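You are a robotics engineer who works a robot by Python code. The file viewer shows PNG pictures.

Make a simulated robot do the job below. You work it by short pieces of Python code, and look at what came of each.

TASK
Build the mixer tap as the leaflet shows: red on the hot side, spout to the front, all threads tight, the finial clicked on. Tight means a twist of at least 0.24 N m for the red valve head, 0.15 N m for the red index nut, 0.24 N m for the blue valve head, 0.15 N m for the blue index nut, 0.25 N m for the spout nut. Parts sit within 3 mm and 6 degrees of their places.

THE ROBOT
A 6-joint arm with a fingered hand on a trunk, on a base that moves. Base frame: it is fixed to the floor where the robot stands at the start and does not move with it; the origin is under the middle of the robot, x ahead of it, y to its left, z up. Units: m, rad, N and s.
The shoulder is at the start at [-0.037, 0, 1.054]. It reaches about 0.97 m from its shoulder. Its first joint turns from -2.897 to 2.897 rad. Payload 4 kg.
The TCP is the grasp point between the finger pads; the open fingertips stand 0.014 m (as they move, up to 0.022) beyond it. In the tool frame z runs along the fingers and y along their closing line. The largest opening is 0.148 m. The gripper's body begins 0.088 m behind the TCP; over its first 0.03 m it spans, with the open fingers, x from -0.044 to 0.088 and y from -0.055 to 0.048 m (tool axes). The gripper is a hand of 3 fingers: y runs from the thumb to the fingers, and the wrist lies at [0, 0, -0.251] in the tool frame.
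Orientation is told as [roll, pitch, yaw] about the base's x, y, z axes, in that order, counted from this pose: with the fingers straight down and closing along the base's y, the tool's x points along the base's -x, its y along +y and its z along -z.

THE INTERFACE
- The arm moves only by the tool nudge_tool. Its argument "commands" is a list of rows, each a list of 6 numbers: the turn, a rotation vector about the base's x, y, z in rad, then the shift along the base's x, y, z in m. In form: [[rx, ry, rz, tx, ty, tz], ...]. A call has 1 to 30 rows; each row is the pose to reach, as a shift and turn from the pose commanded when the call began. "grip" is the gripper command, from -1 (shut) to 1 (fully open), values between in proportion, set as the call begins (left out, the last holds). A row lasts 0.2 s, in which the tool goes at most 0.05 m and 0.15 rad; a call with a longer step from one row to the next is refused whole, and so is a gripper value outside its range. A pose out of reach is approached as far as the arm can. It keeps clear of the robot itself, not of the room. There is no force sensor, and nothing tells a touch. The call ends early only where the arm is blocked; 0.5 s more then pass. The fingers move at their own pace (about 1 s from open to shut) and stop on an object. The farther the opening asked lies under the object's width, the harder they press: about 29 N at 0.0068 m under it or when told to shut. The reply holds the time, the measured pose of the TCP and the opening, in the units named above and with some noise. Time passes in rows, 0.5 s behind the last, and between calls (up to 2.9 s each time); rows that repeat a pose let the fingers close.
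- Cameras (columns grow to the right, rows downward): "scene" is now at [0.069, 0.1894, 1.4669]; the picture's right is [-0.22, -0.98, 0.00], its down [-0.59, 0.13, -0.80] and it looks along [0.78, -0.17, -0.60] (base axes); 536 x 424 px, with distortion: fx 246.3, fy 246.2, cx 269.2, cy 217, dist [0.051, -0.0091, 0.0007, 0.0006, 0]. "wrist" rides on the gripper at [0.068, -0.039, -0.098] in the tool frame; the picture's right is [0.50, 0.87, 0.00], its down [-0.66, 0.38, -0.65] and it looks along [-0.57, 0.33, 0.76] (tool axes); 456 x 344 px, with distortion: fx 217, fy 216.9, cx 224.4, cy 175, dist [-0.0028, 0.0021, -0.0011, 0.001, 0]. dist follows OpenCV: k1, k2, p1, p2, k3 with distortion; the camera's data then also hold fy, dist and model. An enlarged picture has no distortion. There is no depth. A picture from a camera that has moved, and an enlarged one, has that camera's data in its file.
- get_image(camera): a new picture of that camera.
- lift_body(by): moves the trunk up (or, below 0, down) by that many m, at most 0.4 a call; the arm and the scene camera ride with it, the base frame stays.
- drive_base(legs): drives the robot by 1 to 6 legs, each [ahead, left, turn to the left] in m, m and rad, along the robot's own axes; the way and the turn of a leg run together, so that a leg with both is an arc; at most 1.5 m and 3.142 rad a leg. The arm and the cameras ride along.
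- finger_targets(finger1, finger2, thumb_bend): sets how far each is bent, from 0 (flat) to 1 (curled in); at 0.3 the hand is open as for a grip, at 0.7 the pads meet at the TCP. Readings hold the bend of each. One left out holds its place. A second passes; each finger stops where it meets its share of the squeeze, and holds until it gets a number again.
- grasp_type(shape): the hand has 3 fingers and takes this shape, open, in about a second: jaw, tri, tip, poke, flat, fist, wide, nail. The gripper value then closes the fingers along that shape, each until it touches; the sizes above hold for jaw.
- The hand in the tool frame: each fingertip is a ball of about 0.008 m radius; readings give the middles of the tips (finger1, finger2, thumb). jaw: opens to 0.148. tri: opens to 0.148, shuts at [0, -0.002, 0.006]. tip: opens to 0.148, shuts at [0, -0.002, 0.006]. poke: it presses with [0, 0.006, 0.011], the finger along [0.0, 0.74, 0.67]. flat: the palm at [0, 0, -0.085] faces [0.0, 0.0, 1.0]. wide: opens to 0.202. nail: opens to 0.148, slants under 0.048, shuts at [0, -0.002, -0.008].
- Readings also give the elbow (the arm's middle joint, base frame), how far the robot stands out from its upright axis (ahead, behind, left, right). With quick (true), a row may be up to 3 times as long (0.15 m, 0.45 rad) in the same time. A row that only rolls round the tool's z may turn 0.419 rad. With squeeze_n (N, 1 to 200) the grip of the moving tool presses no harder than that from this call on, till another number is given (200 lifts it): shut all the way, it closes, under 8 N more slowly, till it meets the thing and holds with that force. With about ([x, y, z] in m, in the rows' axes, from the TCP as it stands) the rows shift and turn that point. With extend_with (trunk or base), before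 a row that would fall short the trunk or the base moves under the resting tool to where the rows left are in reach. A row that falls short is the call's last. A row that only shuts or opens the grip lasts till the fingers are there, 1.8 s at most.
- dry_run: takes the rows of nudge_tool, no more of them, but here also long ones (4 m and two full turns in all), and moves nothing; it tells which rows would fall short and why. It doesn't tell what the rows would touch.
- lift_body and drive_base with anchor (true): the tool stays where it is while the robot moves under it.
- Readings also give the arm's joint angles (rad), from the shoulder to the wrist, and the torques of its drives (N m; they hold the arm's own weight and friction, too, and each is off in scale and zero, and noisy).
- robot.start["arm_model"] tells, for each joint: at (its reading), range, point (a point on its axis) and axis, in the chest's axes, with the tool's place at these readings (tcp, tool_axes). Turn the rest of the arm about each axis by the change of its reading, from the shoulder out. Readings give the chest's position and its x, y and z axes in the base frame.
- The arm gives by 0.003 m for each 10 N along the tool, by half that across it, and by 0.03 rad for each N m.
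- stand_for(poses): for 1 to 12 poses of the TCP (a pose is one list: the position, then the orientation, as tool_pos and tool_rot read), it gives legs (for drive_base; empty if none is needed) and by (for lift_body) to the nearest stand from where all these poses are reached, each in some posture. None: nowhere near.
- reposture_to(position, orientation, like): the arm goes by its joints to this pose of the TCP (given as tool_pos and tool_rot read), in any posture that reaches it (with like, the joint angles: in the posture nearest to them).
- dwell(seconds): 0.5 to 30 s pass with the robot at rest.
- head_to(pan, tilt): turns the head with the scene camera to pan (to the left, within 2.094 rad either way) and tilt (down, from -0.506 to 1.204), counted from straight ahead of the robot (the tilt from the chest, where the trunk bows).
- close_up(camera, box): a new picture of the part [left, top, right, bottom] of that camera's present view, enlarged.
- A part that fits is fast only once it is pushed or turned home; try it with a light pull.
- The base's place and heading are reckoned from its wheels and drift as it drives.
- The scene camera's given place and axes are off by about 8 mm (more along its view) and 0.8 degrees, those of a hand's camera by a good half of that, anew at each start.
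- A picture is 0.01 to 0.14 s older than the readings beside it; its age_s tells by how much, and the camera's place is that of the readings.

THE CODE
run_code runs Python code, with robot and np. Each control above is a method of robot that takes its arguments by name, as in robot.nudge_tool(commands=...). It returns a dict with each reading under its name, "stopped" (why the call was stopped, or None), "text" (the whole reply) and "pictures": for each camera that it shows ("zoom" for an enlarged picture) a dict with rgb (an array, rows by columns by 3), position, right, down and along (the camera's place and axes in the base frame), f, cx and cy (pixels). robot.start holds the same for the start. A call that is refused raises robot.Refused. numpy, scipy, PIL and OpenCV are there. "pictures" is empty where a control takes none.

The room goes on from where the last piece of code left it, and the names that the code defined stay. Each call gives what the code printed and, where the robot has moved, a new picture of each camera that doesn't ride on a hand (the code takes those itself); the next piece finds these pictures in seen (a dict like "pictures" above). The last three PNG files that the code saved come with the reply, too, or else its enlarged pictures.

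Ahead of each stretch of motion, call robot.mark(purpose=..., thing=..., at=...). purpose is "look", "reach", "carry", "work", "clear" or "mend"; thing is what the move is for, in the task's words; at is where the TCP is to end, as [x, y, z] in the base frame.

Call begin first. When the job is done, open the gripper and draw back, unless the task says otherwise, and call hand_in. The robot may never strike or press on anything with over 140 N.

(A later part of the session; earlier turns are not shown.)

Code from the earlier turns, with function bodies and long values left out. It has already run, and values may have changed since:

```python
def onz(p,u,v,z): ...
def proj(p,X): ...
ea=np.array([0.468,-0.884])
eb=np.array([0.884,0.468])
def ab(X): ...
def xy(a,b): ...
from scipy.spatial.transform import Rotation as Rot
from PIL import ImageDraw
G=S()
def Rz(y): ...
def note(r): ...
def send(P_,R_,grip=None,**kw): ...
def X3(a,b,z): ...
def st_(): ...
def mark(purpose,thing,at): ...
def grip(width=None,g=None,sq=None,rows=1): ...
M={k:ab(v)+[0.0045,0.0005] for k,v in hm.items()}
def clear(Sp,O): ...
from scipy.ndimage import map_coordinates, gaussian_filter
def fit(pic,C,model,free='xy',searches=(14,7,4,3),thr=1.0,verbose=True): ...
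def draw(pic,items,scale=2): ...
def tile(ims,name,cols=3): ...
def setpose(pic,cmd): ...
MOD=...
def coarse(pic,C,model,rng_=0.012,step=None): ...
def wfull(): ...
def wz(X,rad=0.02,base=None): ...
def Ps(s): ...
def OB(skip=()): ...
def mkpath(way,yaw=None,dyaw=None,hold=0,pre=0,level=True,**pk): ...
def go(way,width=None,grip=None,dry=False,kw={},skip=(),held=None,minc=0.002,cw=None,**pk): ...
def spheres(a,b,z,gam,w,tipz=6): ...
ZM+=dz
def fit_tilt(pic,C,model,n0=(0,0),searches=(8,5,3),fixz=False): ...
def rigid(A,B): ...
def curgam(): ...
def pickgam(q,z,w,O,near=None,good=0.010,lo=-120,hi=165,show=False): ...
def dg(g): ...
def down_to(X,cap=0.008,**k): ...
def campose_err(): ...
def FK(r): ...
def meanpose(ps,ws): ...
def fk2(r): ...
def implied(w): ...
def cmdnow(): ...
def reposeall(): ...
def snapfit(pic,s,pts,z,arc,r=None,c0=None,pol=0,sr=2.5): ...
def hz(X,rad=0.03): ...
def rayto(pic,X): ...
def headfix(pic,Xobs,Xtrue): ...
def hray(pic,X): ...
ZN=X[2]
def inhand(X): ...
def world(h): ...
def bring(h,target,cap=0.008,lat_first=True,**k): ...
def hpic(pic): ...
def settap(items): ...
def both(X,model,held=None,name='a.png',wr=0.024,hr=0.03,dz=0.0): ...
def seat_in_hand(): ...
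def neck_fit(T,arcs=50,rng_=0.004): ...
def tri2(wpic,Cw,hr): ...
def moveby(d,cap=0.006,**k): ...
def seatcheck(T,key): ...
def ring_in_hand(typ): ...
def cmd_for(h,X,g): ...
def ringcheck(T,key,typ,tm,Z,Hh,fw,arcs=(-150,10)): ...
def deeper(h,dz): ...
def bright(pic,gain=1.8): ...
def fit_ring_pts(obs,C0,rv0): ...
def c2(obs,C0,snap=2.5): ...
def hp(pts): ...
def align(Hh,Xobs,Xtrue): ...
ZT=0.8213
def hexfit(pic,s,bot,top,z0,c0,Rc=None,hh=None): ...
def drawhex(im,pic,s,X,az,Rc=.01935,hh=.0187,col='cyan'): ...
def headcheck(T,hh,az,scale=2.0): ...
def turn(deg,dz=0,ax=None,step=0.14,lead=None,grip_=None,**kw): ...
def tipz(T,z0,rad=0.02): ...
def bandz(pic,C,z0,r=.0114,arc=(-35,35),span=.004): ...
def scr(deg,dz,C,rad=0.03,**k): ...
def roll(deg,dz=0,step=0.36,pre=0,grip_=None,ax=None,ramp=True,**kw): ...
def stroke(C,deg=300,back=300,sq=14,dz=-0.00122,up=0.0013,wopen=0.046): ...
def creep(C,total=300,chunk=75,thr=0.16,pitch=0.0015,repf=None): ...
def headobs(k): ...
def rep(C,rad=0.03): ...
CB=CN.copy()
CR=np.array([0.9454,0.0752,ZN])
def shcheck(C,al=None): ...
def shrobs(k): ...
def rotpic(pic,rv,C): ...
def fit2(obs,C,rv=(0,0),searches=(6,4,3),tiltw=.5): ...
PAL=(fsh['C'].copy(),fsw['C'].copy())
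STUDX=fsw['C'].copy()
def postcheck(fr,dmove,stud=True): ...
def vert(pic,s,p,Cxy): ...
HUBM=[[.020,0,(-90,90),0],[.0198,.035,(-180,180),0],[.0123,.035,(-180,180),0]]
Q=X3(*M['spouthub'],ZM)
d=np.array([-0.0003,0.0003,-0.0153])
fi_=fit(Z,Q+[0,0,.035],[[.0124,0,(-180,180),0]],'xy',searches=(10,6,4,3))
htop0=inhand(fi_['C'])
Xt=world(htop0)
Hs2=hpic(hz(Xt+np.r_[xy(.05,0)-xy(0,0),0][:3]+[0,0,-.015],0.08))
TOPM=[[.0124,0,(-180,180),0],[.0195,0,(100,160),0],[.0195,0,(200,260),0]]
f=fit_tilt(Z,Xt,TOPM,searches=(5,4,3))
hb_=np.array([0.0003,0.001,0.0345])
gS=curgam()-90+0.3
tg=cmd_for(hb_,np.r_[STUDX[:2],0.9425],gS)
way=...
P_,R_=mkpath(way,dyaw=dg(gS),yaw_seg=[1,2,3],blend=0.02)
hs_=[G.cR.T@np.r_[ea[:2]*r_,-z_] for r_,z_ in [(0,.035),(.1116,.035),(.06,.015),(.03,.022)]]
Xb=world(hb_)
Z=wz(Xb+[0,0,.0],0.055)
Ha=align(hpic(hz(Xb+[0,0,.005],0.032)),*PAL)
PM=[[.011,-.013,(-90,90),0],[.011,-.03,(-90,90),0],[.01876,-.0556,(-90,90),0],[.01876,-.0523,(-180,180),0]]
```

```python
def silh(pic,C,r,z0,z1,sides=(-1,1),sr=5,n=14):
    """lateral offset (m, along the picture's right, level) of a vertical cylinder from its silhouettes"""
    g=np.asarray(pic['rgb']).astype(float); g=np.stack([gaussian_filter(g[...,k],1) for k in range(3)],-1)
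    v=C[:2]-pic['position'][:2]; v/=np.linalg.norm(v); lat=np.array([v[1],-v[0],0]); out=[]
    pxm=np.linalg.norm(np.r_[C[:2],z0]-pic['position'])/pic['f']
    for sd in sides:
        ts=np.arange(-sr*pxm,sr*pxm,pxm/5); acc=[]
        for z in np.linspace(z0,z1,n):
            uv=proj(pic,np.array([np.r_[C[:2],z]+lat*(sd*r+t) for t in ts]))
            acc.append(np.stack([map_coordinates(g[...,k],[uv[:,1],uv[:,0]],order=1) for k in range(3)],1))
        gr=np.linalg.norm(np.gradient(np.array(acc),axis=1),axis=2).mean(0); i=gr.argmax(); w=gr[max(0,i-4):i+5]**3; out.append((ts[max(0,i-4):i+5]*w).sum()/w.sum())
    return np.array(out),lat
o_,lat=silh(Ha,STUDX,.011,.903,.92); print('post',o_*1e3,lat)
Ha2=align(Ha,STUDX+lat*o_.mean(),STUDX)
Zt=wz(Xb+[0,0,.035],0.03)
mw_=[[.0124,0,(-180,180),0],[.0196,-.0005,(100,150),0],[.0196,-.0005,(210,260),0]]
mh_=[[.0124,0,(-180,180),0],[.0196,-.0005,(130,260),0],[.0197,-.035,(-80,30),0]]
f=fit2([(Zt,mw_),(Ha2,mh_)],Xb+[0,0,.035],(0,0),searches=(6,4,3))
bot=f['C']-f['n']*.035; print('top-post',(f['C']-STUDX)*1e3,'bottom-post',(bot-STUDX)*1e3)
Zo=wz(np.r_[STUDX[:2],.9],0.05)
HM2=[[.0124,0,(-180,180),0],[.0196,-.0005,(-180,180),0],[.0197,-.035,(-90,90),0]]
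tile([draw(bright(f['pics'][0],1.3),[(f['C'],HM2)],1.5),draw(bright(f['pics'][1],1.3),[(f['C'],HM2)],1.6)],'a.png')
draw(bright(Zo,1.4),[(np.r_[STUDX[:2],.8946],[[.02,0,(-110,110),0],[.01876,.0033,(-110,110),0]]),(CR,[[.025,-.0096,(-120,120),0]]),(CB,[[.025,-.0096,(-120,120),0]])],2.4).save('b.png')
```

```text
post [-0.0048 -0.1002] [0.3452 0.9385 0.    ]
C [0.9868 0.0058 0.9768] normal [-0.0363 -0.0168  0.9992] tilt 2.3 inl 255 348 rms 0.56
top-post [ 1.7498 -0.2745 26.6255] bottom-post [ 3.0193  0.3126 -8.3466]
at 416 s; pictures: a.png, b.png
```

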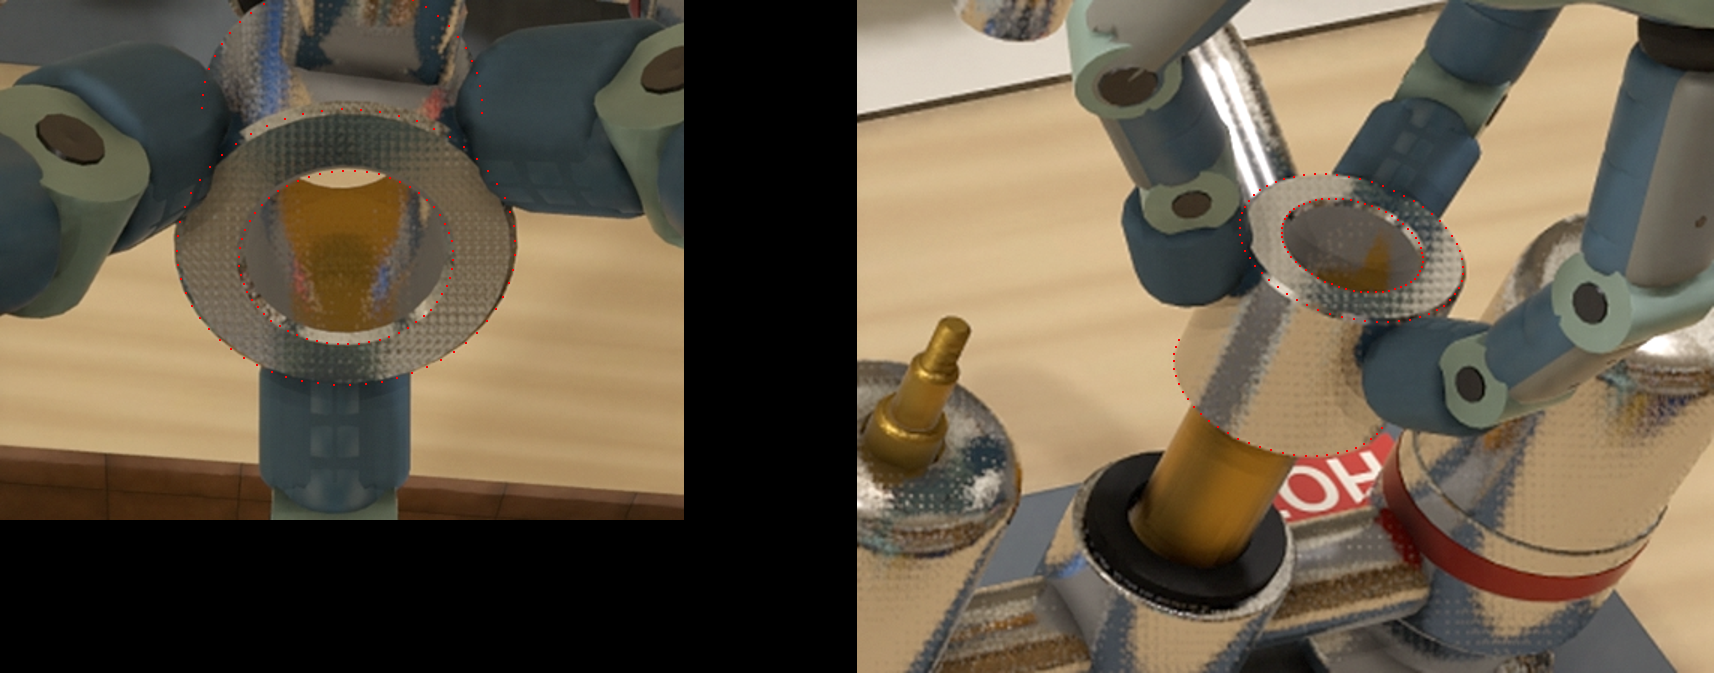

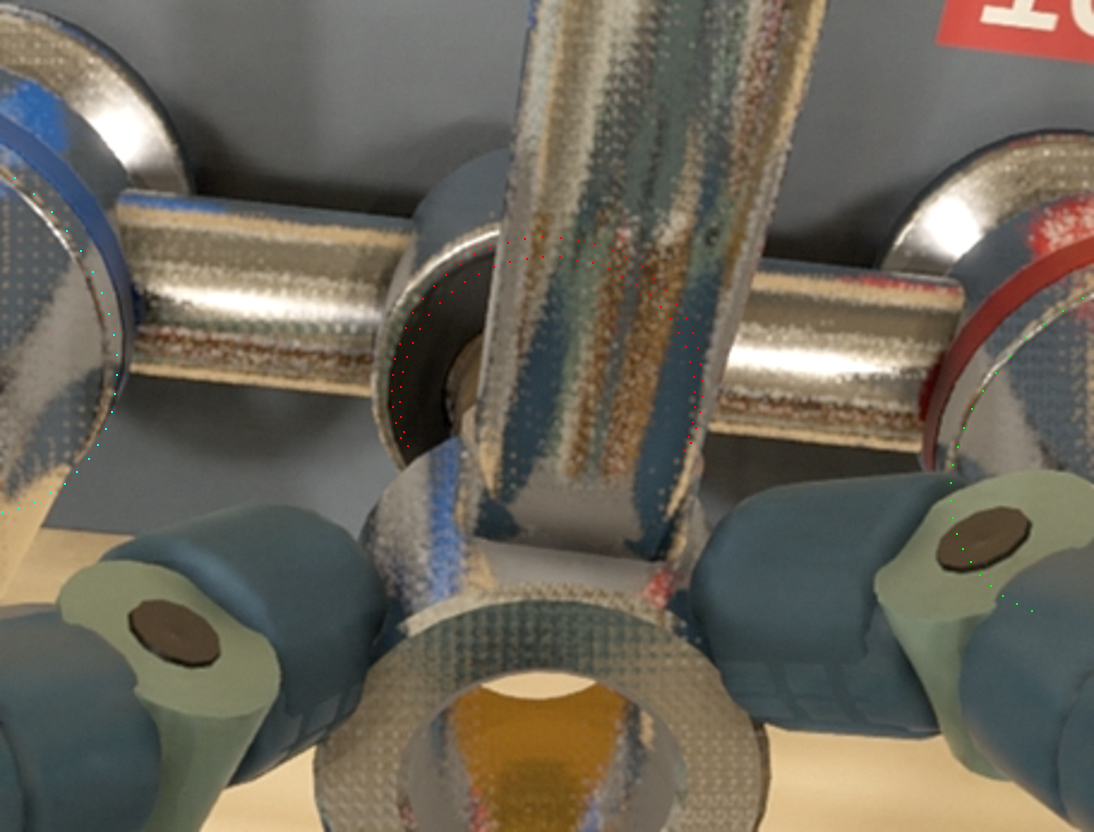

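```python
rv=np.array([-0.0168,0.0363,0])*0.85
piv=G.cp+(bot-cmdnow()[0])
d=np.r_[-0.35e-3*ea[:2]-2.0e-3*eb[:2],-0.003]
P_=[];R_=[]
for t,tz in ((.55,.2),(1,.6),(1,1)):
    Rm=Rot.from_rotvec(rv*t).as_matrix(); P_.append(piv+Rm@(G.cp-piv)+d*[t,t,tz]); R_.append(Rm@G.cR)
r=send(P_,R_); st_()
def hubcheck(Ctop,rv0=(0,0)):
    Ha=align(hpic(hz(Ctop+[0,0,-.025],0.032)),*PAL); Zt=wz(Ctop,0.03); Zo=wz(np.r_[STUDX[:2],.9],0.05)
    f=fit2([(Zt,mw_),(Ha,mh_)],Ctop,rv0,searches=(8,5,4,3)); bot=f['C']-f['n']*.035
    abd=lambda v:np.array([v[:2]@ea[:2],v[:2]@eb[:2],v[2]])*1e3
    print('top-post ab',abd(f['C']-STUDX),'bottom-post ab',abd(bot-STUDX),'bottom z',bot[2],'lat',lat@(bot-STUDX)*1e3)
    tile([draw(bright(Zo,1.4),[(np.r_[STUDX[:2],.8946],[[.02,0,(-110,110),0],[.01876,.0033,(-110,110),0]]),(CR,[[.025,-.0096,(-120,120),0]]),(CB,[[.025,-.0096,(-120,120),0]])],1.8),draw(bright(f['pics'][1],1.3),[(f['C'],HM2)],1.6)],'a.png')
    return f,bot
f,bot=hubcheck(np.r_[STUDX[:2],f['C'][2]-.003])
```

```text
t 417.3 ab [0.3522 0.6082] z 0.9731 err mm [ 1.2099  0.2482 -0.9376] rot err [-0.0017 -0.0023  0.0023] w 0.0342 bend [0.61, 0.62, 0.62] q [0.585, 0.714, 0.0, 1.408, 0.084, 0.92, 1.339] tq [1.54, -21.4, 0.39, -7.21, 0.13, -0.24, -0.06]
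C [0.9858 0.0061 0.9745] normal [-0.0046 -0.0112  0.9999] tilt 0.7 inl 285 345 rms 0.70
top-post ab [ 0.3535  0.6208 24.341 ] bottom-post ab [  0.087    0.9511 -10.6564] bottom z 0.9395435658744933 lat 0.6628526108890408
at 417 s; pictures: scene, a.png
```

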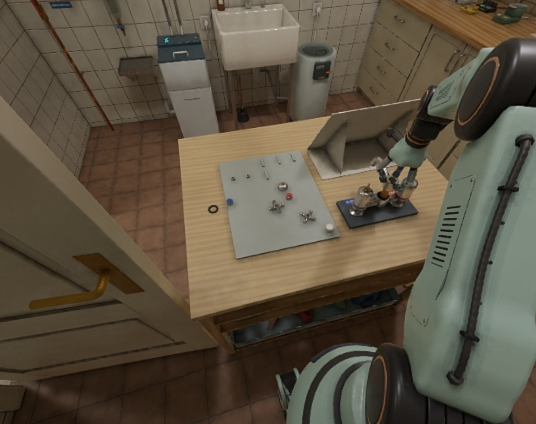

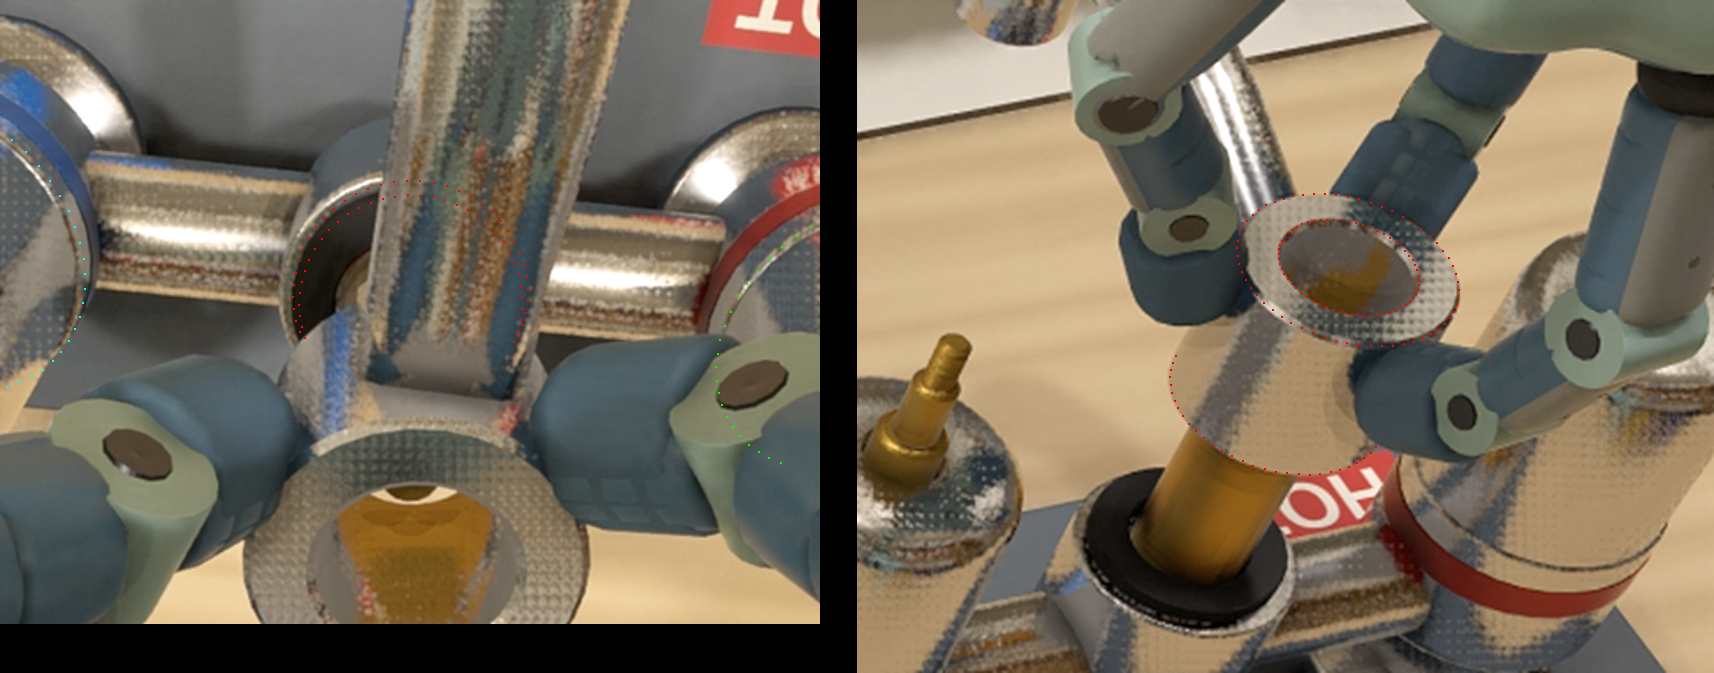

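```python
d=np.r_[-0.8e-3*eb[:2],-0.010]
r=send([G.cp+d*[t,t,tz] for t,tz in ((1,.1),(1,.27),(1,.5),(1,.75),(1,1))],[G.cR]*5); st_()
f,bot=hubcheck(np.r_[STUDX[:2],f['C'][2]-.0095])
```

```text
t 418.8 ab [0.3514 0.6074] z 0.9638 err mm [ 0.8097  0.9358 -0.2376] rot err [-0.0017 -0.0023  0.0023] w 0.0342 bend [0.61, 0.62, 0.62] q [0.585, 0.728, 0.0, 1.412, 0.084, 0.901, 1.339] tq [1.1, -21.45, 0.38, -7.33, 0.05, -0.07, 0.02]
C [0.9851 0.0065 0.9644] normal [0.0002 0.0003 1.    ] tilt 0.0 inl 251 334 rms 0.56
top-post ab [-0.304   0.2041 14.2289] bottom-post ab [ -0.2983   0.1911 -20.7711] bottom z 0.9294289113072761 lat 0.33960355945799475
at 419 s; pictures: scene, a.png
```

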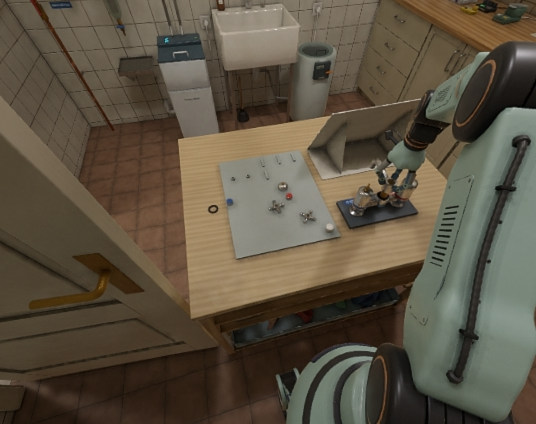

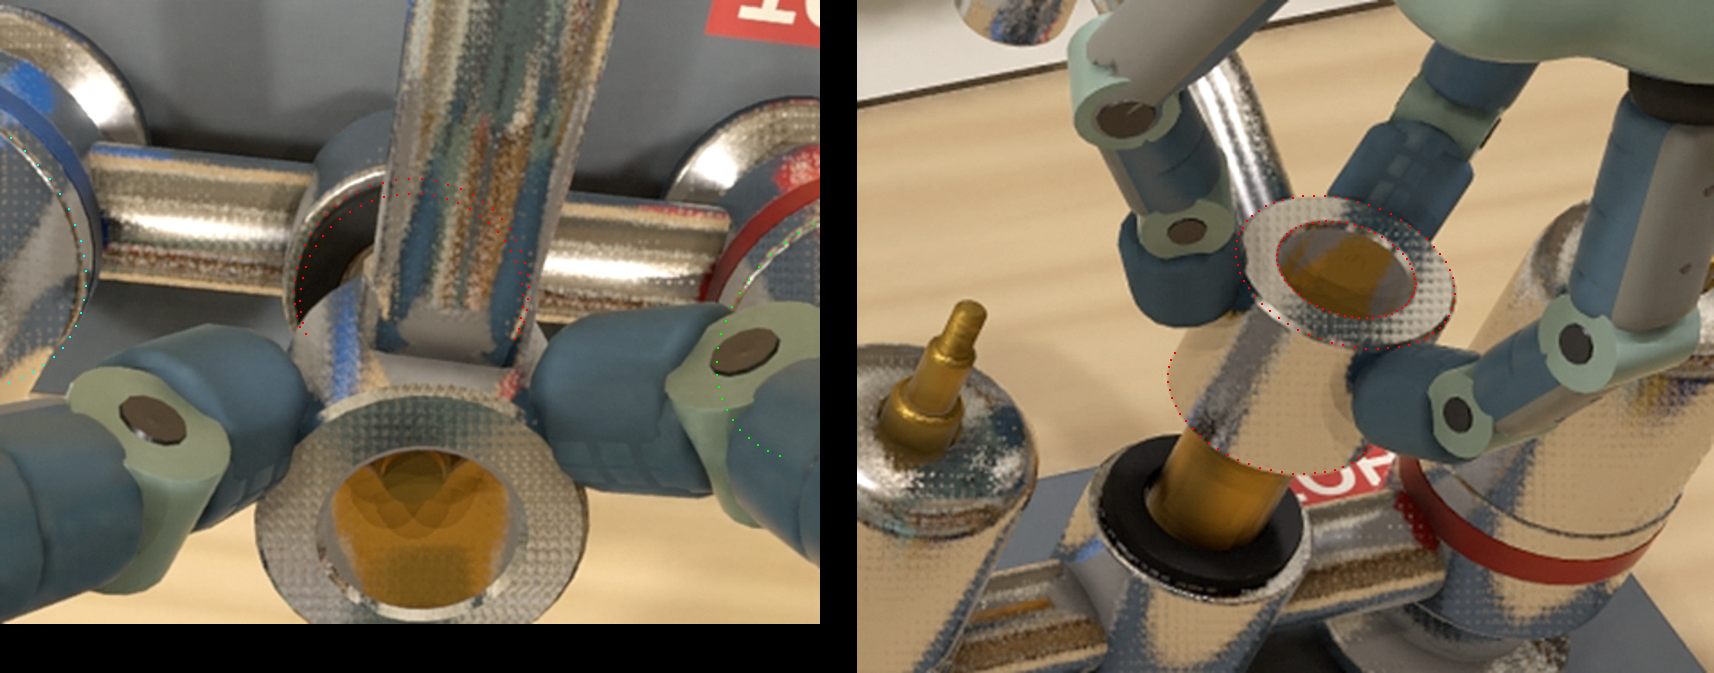

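```python
uS=-eb[:2]
def tipview(zb,az=-89):
    u=np.cos(np.radians(az))*ea[:2]+np.sin(np.radians(az))*eb[:2]
    Xt=np.r_[STUDX[:2]+.1116*u,zb]; Ht=align(hpic(hz(Xt+[0,0,.012],0.03)),*PAL); return Ht,Xt
Ht,Xt=tipview(bot[2])
Wf=wfull(); Wf=setpose(Wf,cmdnow()) if False else Wf
Zs=wz(np.r_[STUDX[:2]+uS*.055,bot[2]+.03],0.045)
tube=[(22,19),(34.3,23.8),(48.6,29.2),(70.4,33.5),(91.2,37)]
def drawtube(im,pic,s,zb,az):
    u=np.r_[np.cos(np.radians(az))*ea[:2]+np.sin(np.radians(az))*eb[:2],0]; n=np.array([-u[1],u[0],0]); d=ImageDraw.Draw(im)
    for t in np.arange(24,92,3.):
        for sd in(-1,1):
            X=np.r_[STUDX[:2],zb]+u*t*1e-3+[0,0,np.interp(t,*zip(*tube))*1e-3]+n*sd*.0094; p=(proj(pic,X[None])[0]+.5)*s-.5; d.rectangle([p[0]-1,p[1]-1,p[0]+1,p[1]+1],fill='red')
    return im
tile([drawtube(draw(bright(Zs,1.3),[],1.5),Zs,1.5,bot[2],-89),draw(bright(Ht,1.3),[(Xt,[[.0113,0,(-90,90),0],[.0113,.011,(-90,90),0]])],1.25)],'a.png')
print(np.degrees(np.arctan2(*(ab(CB)-ab(CR))[::-1])))
```

```text
1.0035777713926382
at 419 s; pictures: a.png
```

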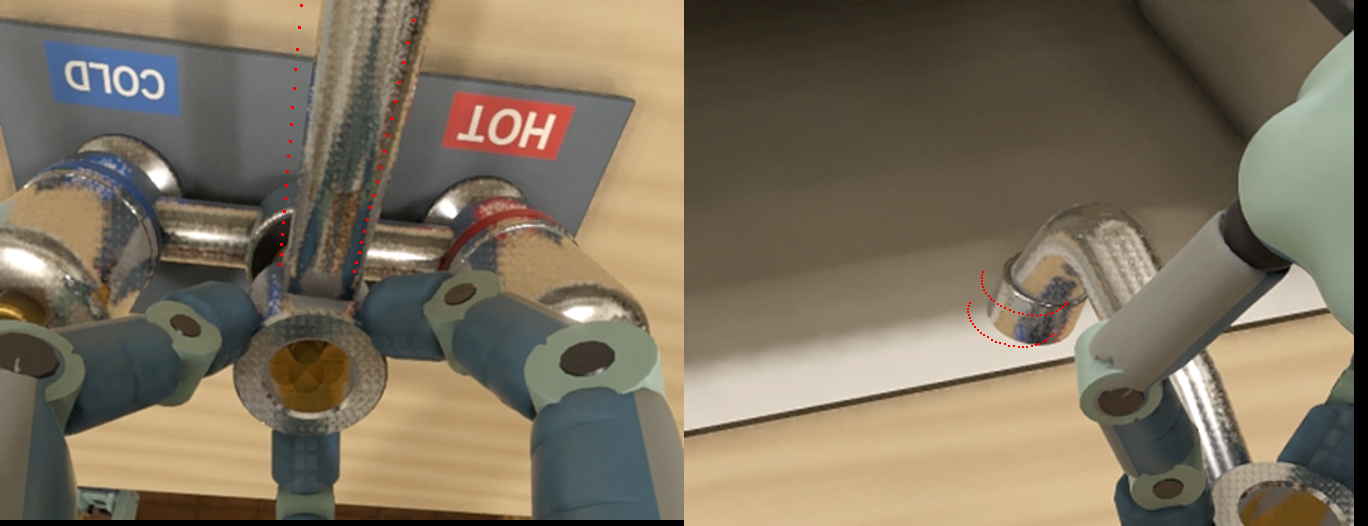

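```python
settap([(k,.0237,ZN+.034) for k in('red','blue')]+[(k,.0215,ZN+.039) for k in('red','blue')]+[(k,.018,ZN+.041) for k in('red','blue')]+[(k,.0065,ZN+.0485) for k in('red','blue')]+[(k,.0045,ZN+.0725) for k in('red','blue')])
O_=[o for o in OB() if o[0] in('tapred','tapblue')]
print([(w,round(clear(spheres(*ab(STUDX),0.932,curgam()+2.3,w,6),O_)[0]*1e3,1)) for w in (.036,.044,.047)])
piv=G.cp+(f['C']-cmdnow()[0])
dzz=0.8979+0.001-bot[2]; print(dzz)
P_=[];R_=[]
for t in (.1,.25,.42,.59,.75,.9,1):
    Rm=Rz(np.radians(2.3)*min(1,t*1.5)); P_.append(piv+Rm@(G.cp-piv)+[0,0,dzz*t]); R_.append(Rm@G.cR)
r=send(P_,R_); st_()
f,bot=hubcheck(np.r_[STUDX[:2],f['C'][2]+dzz])
```

```text
[(0.036, np.float64(8.1)), (0.044, np.float64(6.2)), (0.047, np.float64(5.5))]
-0.030528911307276085
t 420.5 ab [0.3514 0.608 ] z 0.934 err mm [1.3468 1.2464 0.4914] rot err [0.002  0.0012 0.0001] w 0.0341 bend [0.61, 0.61, 0.62] q [0.583, 0.771, 0.0, 1.428, 0.089, 0.84, 1.295] tq [1.65, -21.32, 0.27, -7.01, 0.19, -0.17, -0.02]
C [0.9857 0.0064 0.9341] normal [-0.0082  0.0098  0.9999] tilt 0.7 inl 240 324 rms 0.60
top-post ab [  0.0356   0.7173 -16.1341] bottom-post ab [  0.4759   0.8026 -51.1313] bottom z 0.8990687411568064 lat 0.2961893300409583
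at 421 s; pictures: scene, a.png
```

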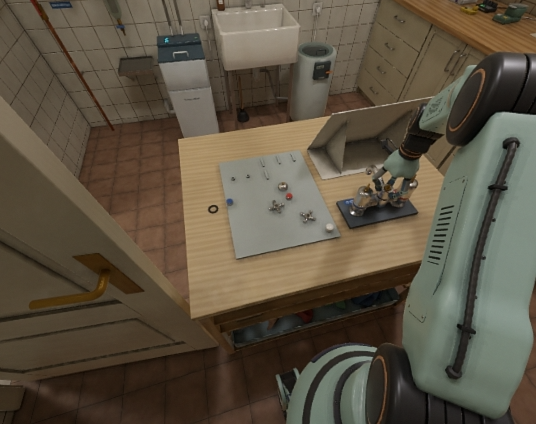

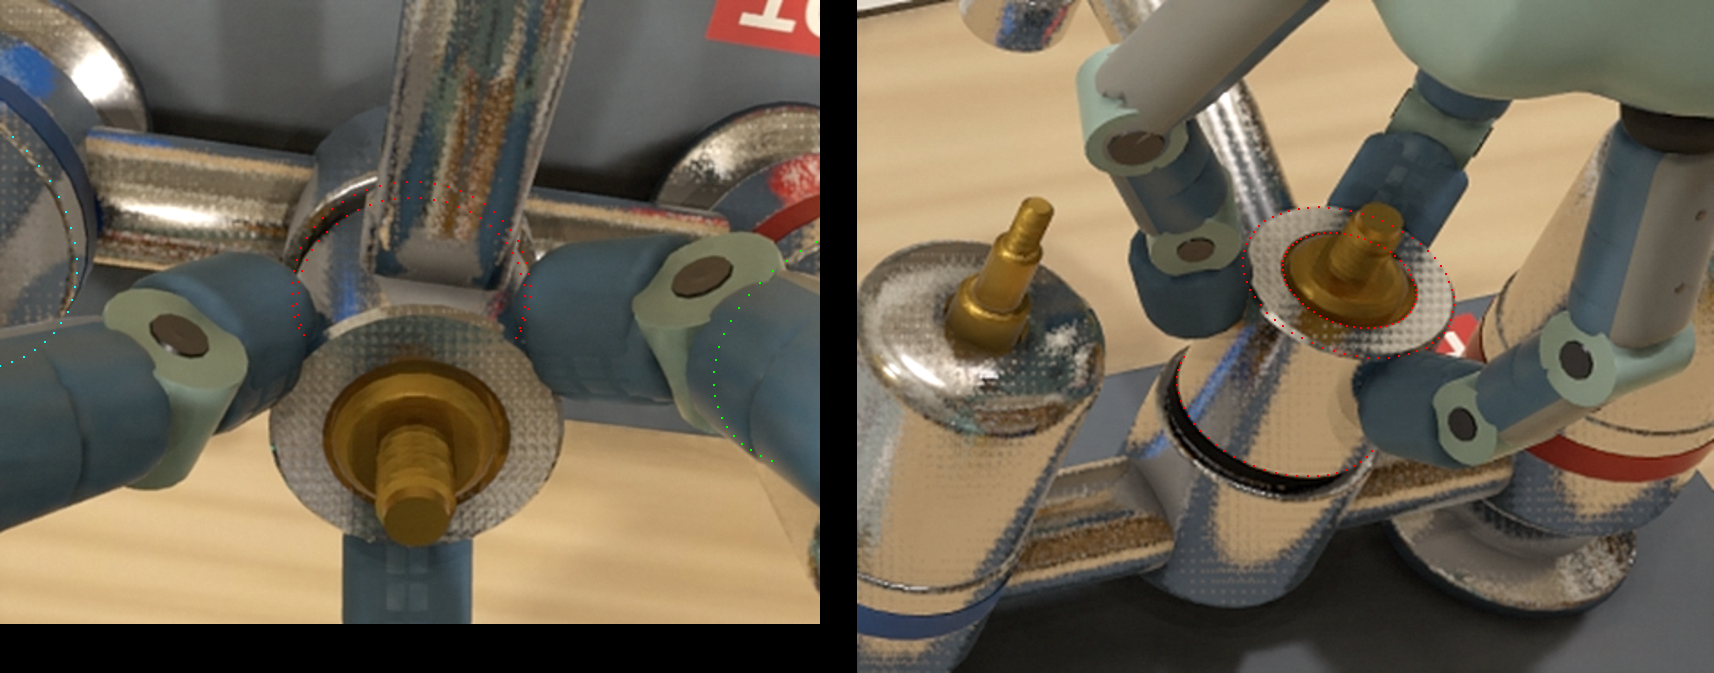

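```python
r=send([G.cp+[0,0,-.0015],G.cp+[0,0,-.003]],[G.cR]*2); st_()
f,bot=hubcheck(np.r_[STUDX[:2],f['C'][2]-.0012])
Ht,Xt=tipview(bot[2]); Zs=wz(np.r_[STUDX[:2]+uS*.055,bot[2]+.03],0.045)
tile([drawtube(draw(bright(Zs,1.3),[],1.5),Zs,1.5,bot[2],-89),draw(bright(Ht,1.3),[(Xt,[[.0113,0,(-90,90),0],[.0113,.011,(-90,90),0]])],1.25)],'b.png')
```

```text
t 421.0 ab [0.3513 0.6081] z 0.9335 err mm [1.3468 1.3464 2.9914] rot err [ 0.0001 -0.0001  0.0001] w 0.0342 bend [0.61, 0.61, 0.62] q [0.583, 0.773, 0.0, 1.428, 0.089, 0.838, 1.295] tq [1.27, -17.82, 0.38, -5.38, 0.16, -0.21, -0.06]
C [0.9858 0.0066 0.9339] normal [-0.0039  0.0068  1.    ] tilt 0.5 inl 242 326 rms 0.58
top-post ab [ -0.0899   0.8548 -16.2882] bottom-post ab [  0.1864   0.859  -51.2871] bottom z 0.8989129005266396 lat 0.5281595015682415
at 421 s; pictures: scene, a.png, b.png
```

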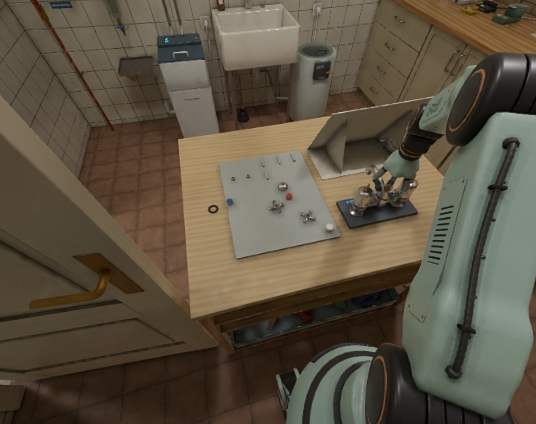

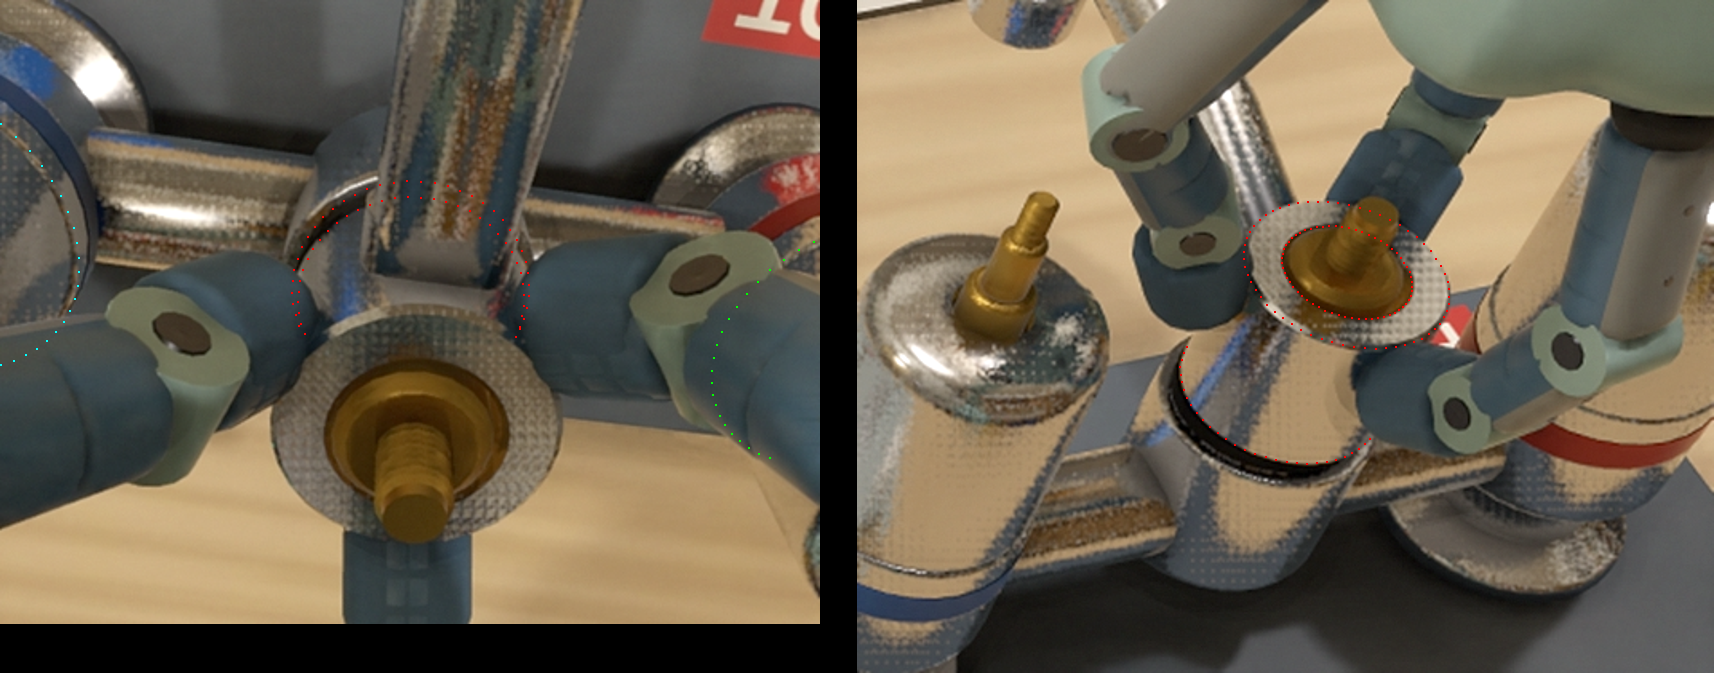

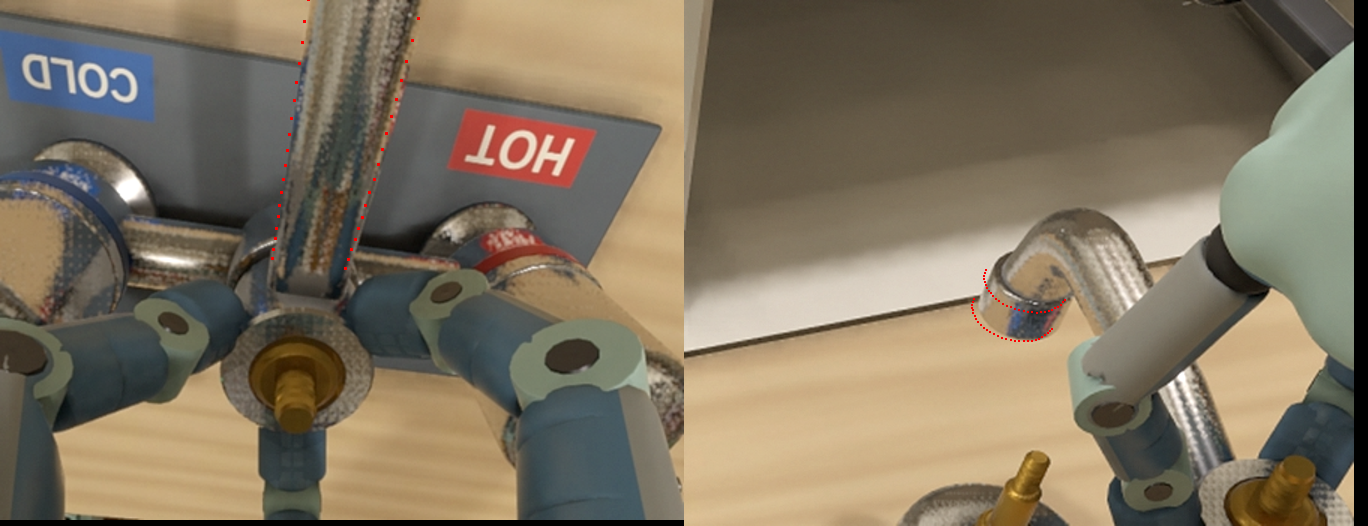

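```python
ZH=0.9339
def spoutobs():
    u=np.array([np.cos(np.radians(-89)),np.sin(np.radians(-89))]); q=ab(STUDX)
    return [('spout',*q,.02,ZH)]+[('spout',*(q+u*t*1e-3),.0095,ZH-.035+(np.interp(t,[22,34,48,70,91,102,111],[19,24,29.2,33.5,37,35.4,22])+9.5)*1e-3) for t in range(22,113,6)]
mark('clear','spout',G.cp+[0,0,.07])
r=grip(width=0.047)
Ht,Xt=tipview(ZH-.035); Zs=wz(np.r_[STUDX[:2]+uS*.055,ZH-.005],0.045)
tile([drawtube(draw(bright(Zs,1.3),[],1.5),Zs,1.5,ZH-.035,-89),draw(bright(Ht,1.3),[(Xt,[[.0113,0,(-90,90),0],[.0113,.011,(-90,90),0]])],1.25)],'b.png')
G.shape='nail'; gA=pickgam(M['oringA'],ZT-.001,0.047,OB(('oringA',)),near=-80,show=True,lo=-110,good=.008); G.shape='jaw'
```

```text
[(0, -8), (5, -10), (10, -12), (15, -12), (20, -10), (25, -7), (30, -3), (35, -2), (40, -1), (45, 2), (50, 4), (55, 8), (60, 11), (65, 8), (70, 5), (75, 2), (80, -1), (85, -2), (90, -3), (95, -4), (100, -4), (105, -5), (110, -5), (115, -5)]
gamma -60 clear 11.4
at 422 s; pictures: scene, b.png
```

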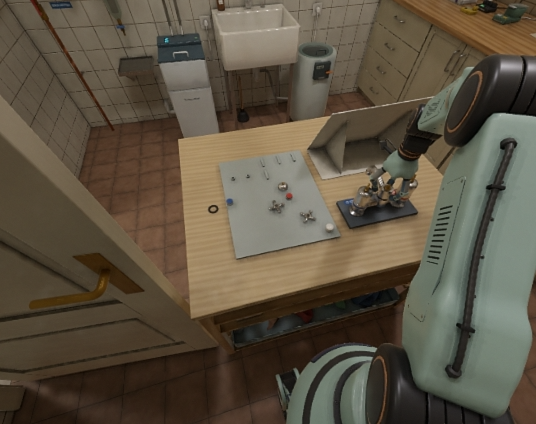

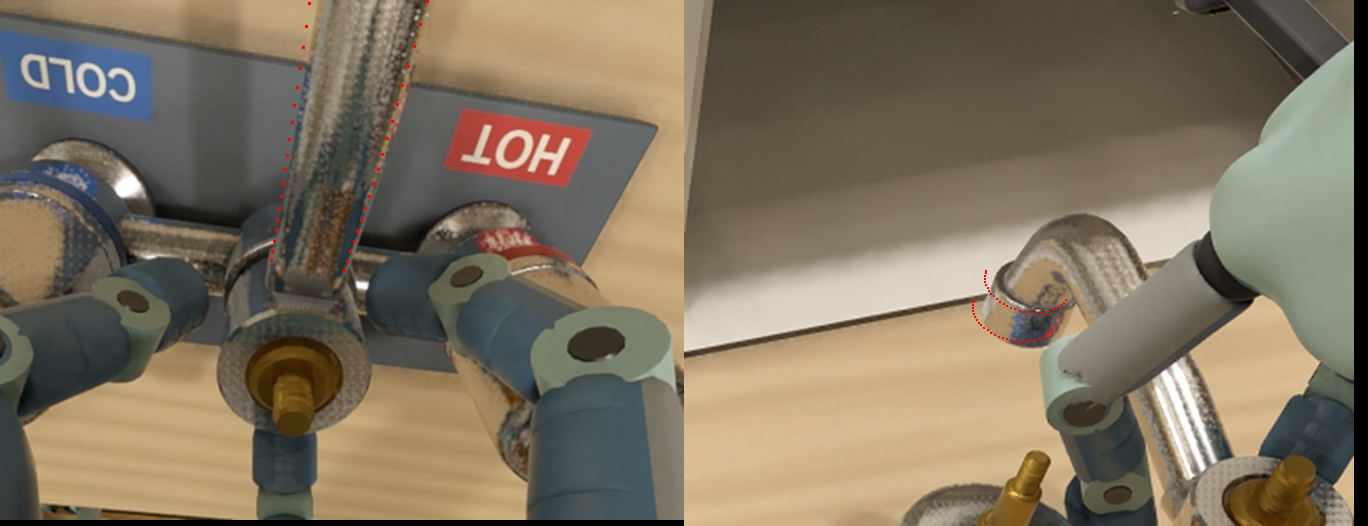

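```python
Q=X3(*M['oringA'],ZT)
mark('reach','O-ring',Q+[0,0,-.001])
r=go([(np.r_[G.cp[:2],1.008],0.022),(np.r_[G.cp[:2]*.5+Q[:2]*.5,1.0],0.045),(Q+[0,0,.11],0.045),(Q+[0,0,.055],0.02)],dyaw=dg(-60),yaw_seg=[1,2],blend=0.015,minc=0.001,cw=0.047)
G.extra=[o for o in G.extra if o[0]!='spout']+spoutobs()
r=note(robot.grasp_type(shape='nail')); G.shape='nail'; st_()
Z=wz(Q+[0,0,.002],0.035)
fo=fit(Z,coarse(Z,Q,MOD['oring'],0.008,0.0004),MOD['oring'],'xy',searches=(4,3)); print(ab(fo['C']),(fo['C']-cmdnow()[0])*1e3)
Zb_=wz(X3(*M['bluenut'],ZM+.008),0.025)
tile([draw(bright(Z,1.2),[(fo['C'],MOD['oring'])],1.5),draw(bright(Zb_,1.2),[(X3(*M['bluenut'],ZM),MOD['bluenut'])],1.5)],'a.png')
```

```text
rows 21 clear 6.3 mm ('tapblue', 0) 
t 427.6 ab [0.9336 0.4734] z 0.8768 err mm [ 3.0909 -0.0966  0.5   ] rot err [ 0.0006 -0.0031  0.0022] w 0.1422 bend [0.31, 0.31, 0.32] q [-0.379, 1.138, 0.0, 0.826, -0.033, 1.098, 1.96] tq [-0.45, -23.85, 0.26, -7.14, 0.04, 0.03, -0.07]
C [ 1.1455 -0.5707  0.8213] r [18.76, 18.76, 11.67, 11.67] n [53, 53, 38, 43] rms 0.48
[0.9334 0.4689] [ -4.1327  -1.6883 -55.8864]
at 428 s; pictures: scene, a.png
```

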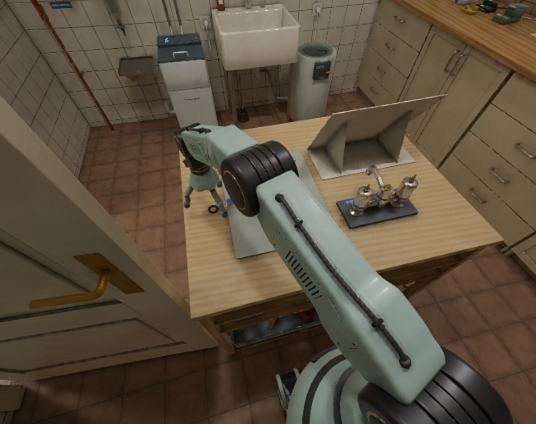

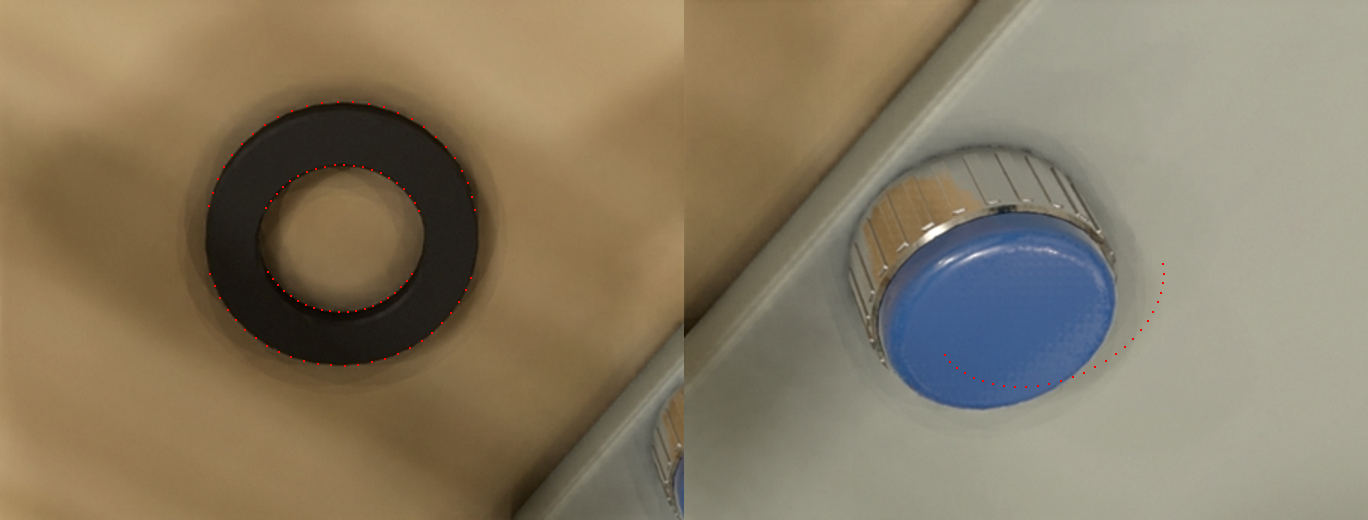

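```python
M['bluenut']=ab(onz(Zb_,*Ps(1.5)(997-684,312),ZM+.015)); print(M['bluenut'])
Q=fo['C'].copy(); M['oringA']=ab(Q)
off=G.cp-cmdnow()[0]; print(off*1e3)
tg=Q+[0,0,-.003]+off*[.5,.5,0]
r=go([(tg+[0,0,.028],0.008),(tg,0.007)],skip=('oringA',),vend=0.003,vstart=0.004,blend=0.005,width=0.047,pre=0,minc=0.002); st_()
Z=wz(Q+[0,0,.002],0.035)
fo=fit(Z,coarse(Z,Q,MOD['oring'],0.004,0.0004),MOD['oring'],'xy',searches=(4,3)); print((fo['C']-cmdnow()[0])*1e3)
tile([draw(bright(Z,1.2),[(fo['C'],MOD['oring'])],1.5)],'a.png')
```

```text
[0.8709 0.4608]
[-3.1429  0.4118 -0.8864]
rows 8 clear 11.2 mm ('matedge', 7) 
t 429.6 ab [0.9347 0.469 ] z 0.8212 err mm [ 2.3521 -1.3024  2.9   ] rot err [-0.0104 -0.0081  0.0022] w 0.0504 bend [0.61, 0.61, 0.44] q [-0.372, 1.258, 0.0, 0.742, -0.019, 1.058, 1.948] tq [0.5, -20.37, -0.18, -5.17, -0.46, 0.28, -0.02]
C [ 1.1447 -0.5704  0.8213] r [18.76, 18.76, 11.67, 11.67] n [23, 30, 24, 24] rms 0.68
[-1.9996  1.6291 -0.1999]
at 430 s; pictures: scene, a.png
```

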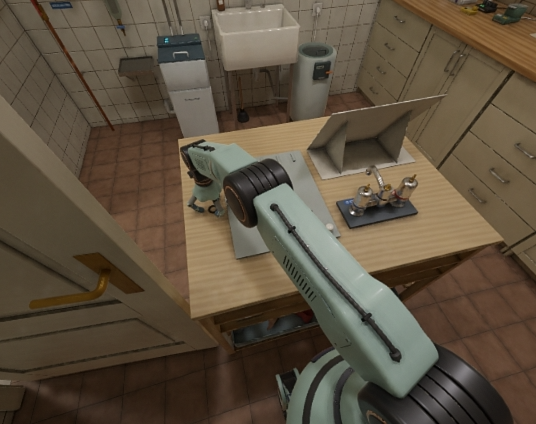

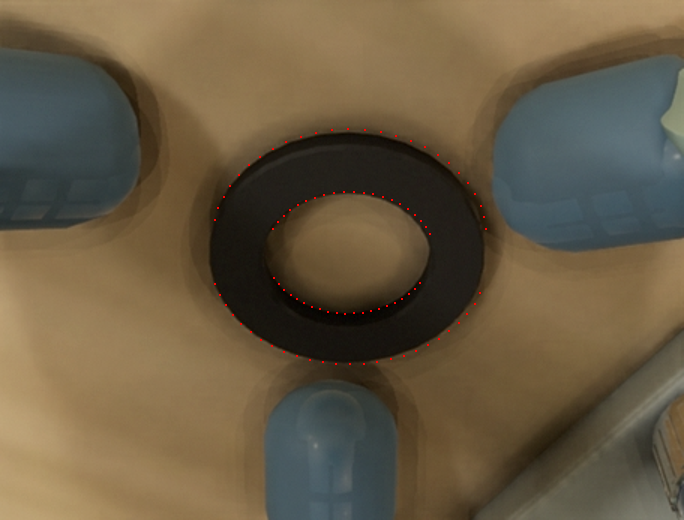

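```python
print((np.array(G.last['fingertips'])*1e3).round(1)); print(G.last['text'][:600])
```

```text
[[ 26.5  17.1  -7.9]
 [-27.4  15.8  -7.7]
 [  0.9 -33.7  -6.8]]
clock: 429.6
tool_pos: [1.1463, -0.5718, 0.8212]
tool_rot: [-0.013, -0.002, 0.508]
width: 0.0504
shape: nail
bend: [0.61, 0.61, 0.44]
fingertips: [[0.0265, 0.0171, -0.0079], [-0.0274, 0.0158, -0.0077], [0.0009, -0.0337, -0.0068]]
joint angles: [-0.372, 1.258, 0.0, 0.742, -0.019, 1.058, 1.948]
joint torques: [0.5, -20.37, -0.18, -5.17, -0.46, 0.28, -0.02]
elbow: [1.3455, -0.3174, 1.2066]
joints allow a turn about the tool's z of: [1.047, -4.887]
trunk travel left (down, up): [-0.306, 0.011]
robot x, y, heading: [1.574, -0.0392, -2.633]
stands out: [0.727, 0.26, 0.349, 0.26]
chest position: [1.6
at 430 s; pictures: none, as the robot has not moved
```

```python
r=grip(g=-1,sq=5); st_()
r=send([G.cp+np.array([-.0003,.0002,.0005])*i for i in (1,2,3)],[G.cR]*3); st_(); print((np.array(r['fingertips'])*1e3).round(1))
Z=wz(Q+[0,0,.002],0.03)
tile([draw(bright(Z,1.4),[(Q,MOD['oring'])],1.5)],'a.png')
```

```text
t 430.7 ab [0.9321 0.4687] z 0.8205 err mm [0.8521 0.7976 2.2   ] rot err [-0.0008 -0.0027  0.0012] w 0.0341 bend [0.68, 0.68, 0.52] q [-0.374, 1.262, 0.0, 0.737, -0.033, 1.061, 1.957] tq [-1.85, -22.09, 0.09, -5.14, 0.4, 0.12, 0.03]
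t 431.6 ab [0.9319 0.4685] z 0.821 err mm [1.4521 0.2976 1.2   ] rot err [ 0.0002 -0.0045  0.0012] w 0.0337 bend [0.68, 0.68, 0.52] q [-0.374, 1.262, 0.0, 0.733, -0.033, 1.065, 1.955] tq [-0.42, -23.84, 0.02, -6.53, 0.21, 0.09, -0.06]
[[ 19.7   9.6  -8.8]
 [-20.3   9.5  -9.1]
 [  0.2 -26.3  -8.3]]
at 432 s; pictures: scene, a.png
```

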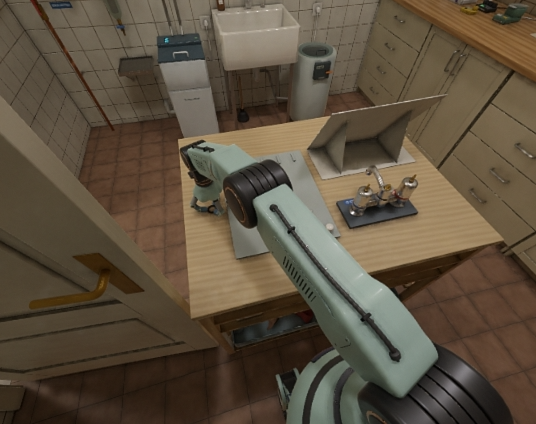

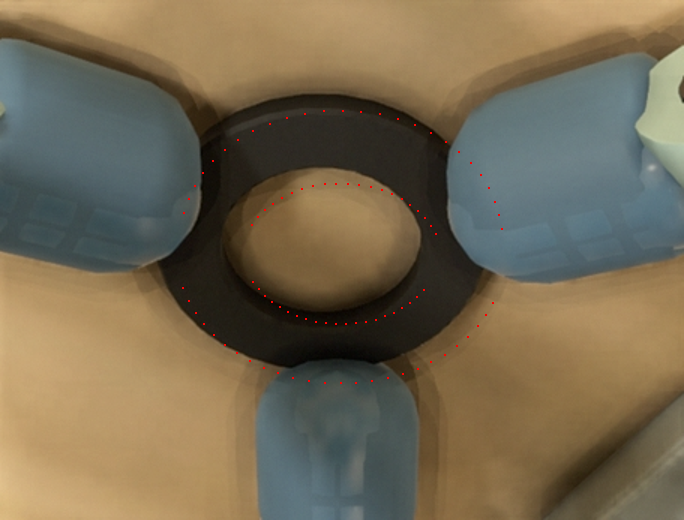

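```python
mark('carry','O-ring',np.r_[STUDX[:2],0.935])
r=send([G.cp+[0,0,z] for z in (.004,.011,.019,.027)],[G.cR]*4); st_()
hr,f=ring_in_hand('oring')
tile([draw(bright(f['pic'],1.4),[(f['C'],f['model'])],1.5)],'a.png')
```

```text
t 432.7 ab [0.9326 0.4682] z 0.8472 err mm [ 1.5521 -0.4024  0.4   ] rot err [-0.0016 -0.0054  0.0012] w 0.0334 bend [0.68, 0.68, 0.52] q [-0.374, 1.211, 0.0, 0.764, -0.031, 1.087, 1.955] tq [-0.52, -23.77, -0.27, -6.92, 0.05, 0.08, -0.04]
C [ 1.1471 -0.5735  0.8468] normal [-0.0223 -0.0015  0.9997] tilt deg 1.3 inl 156 162 rms 0.33
in hand [-0.4369 -3.4302  0.4686]
at 433 s; pictures: scene, a.png
```

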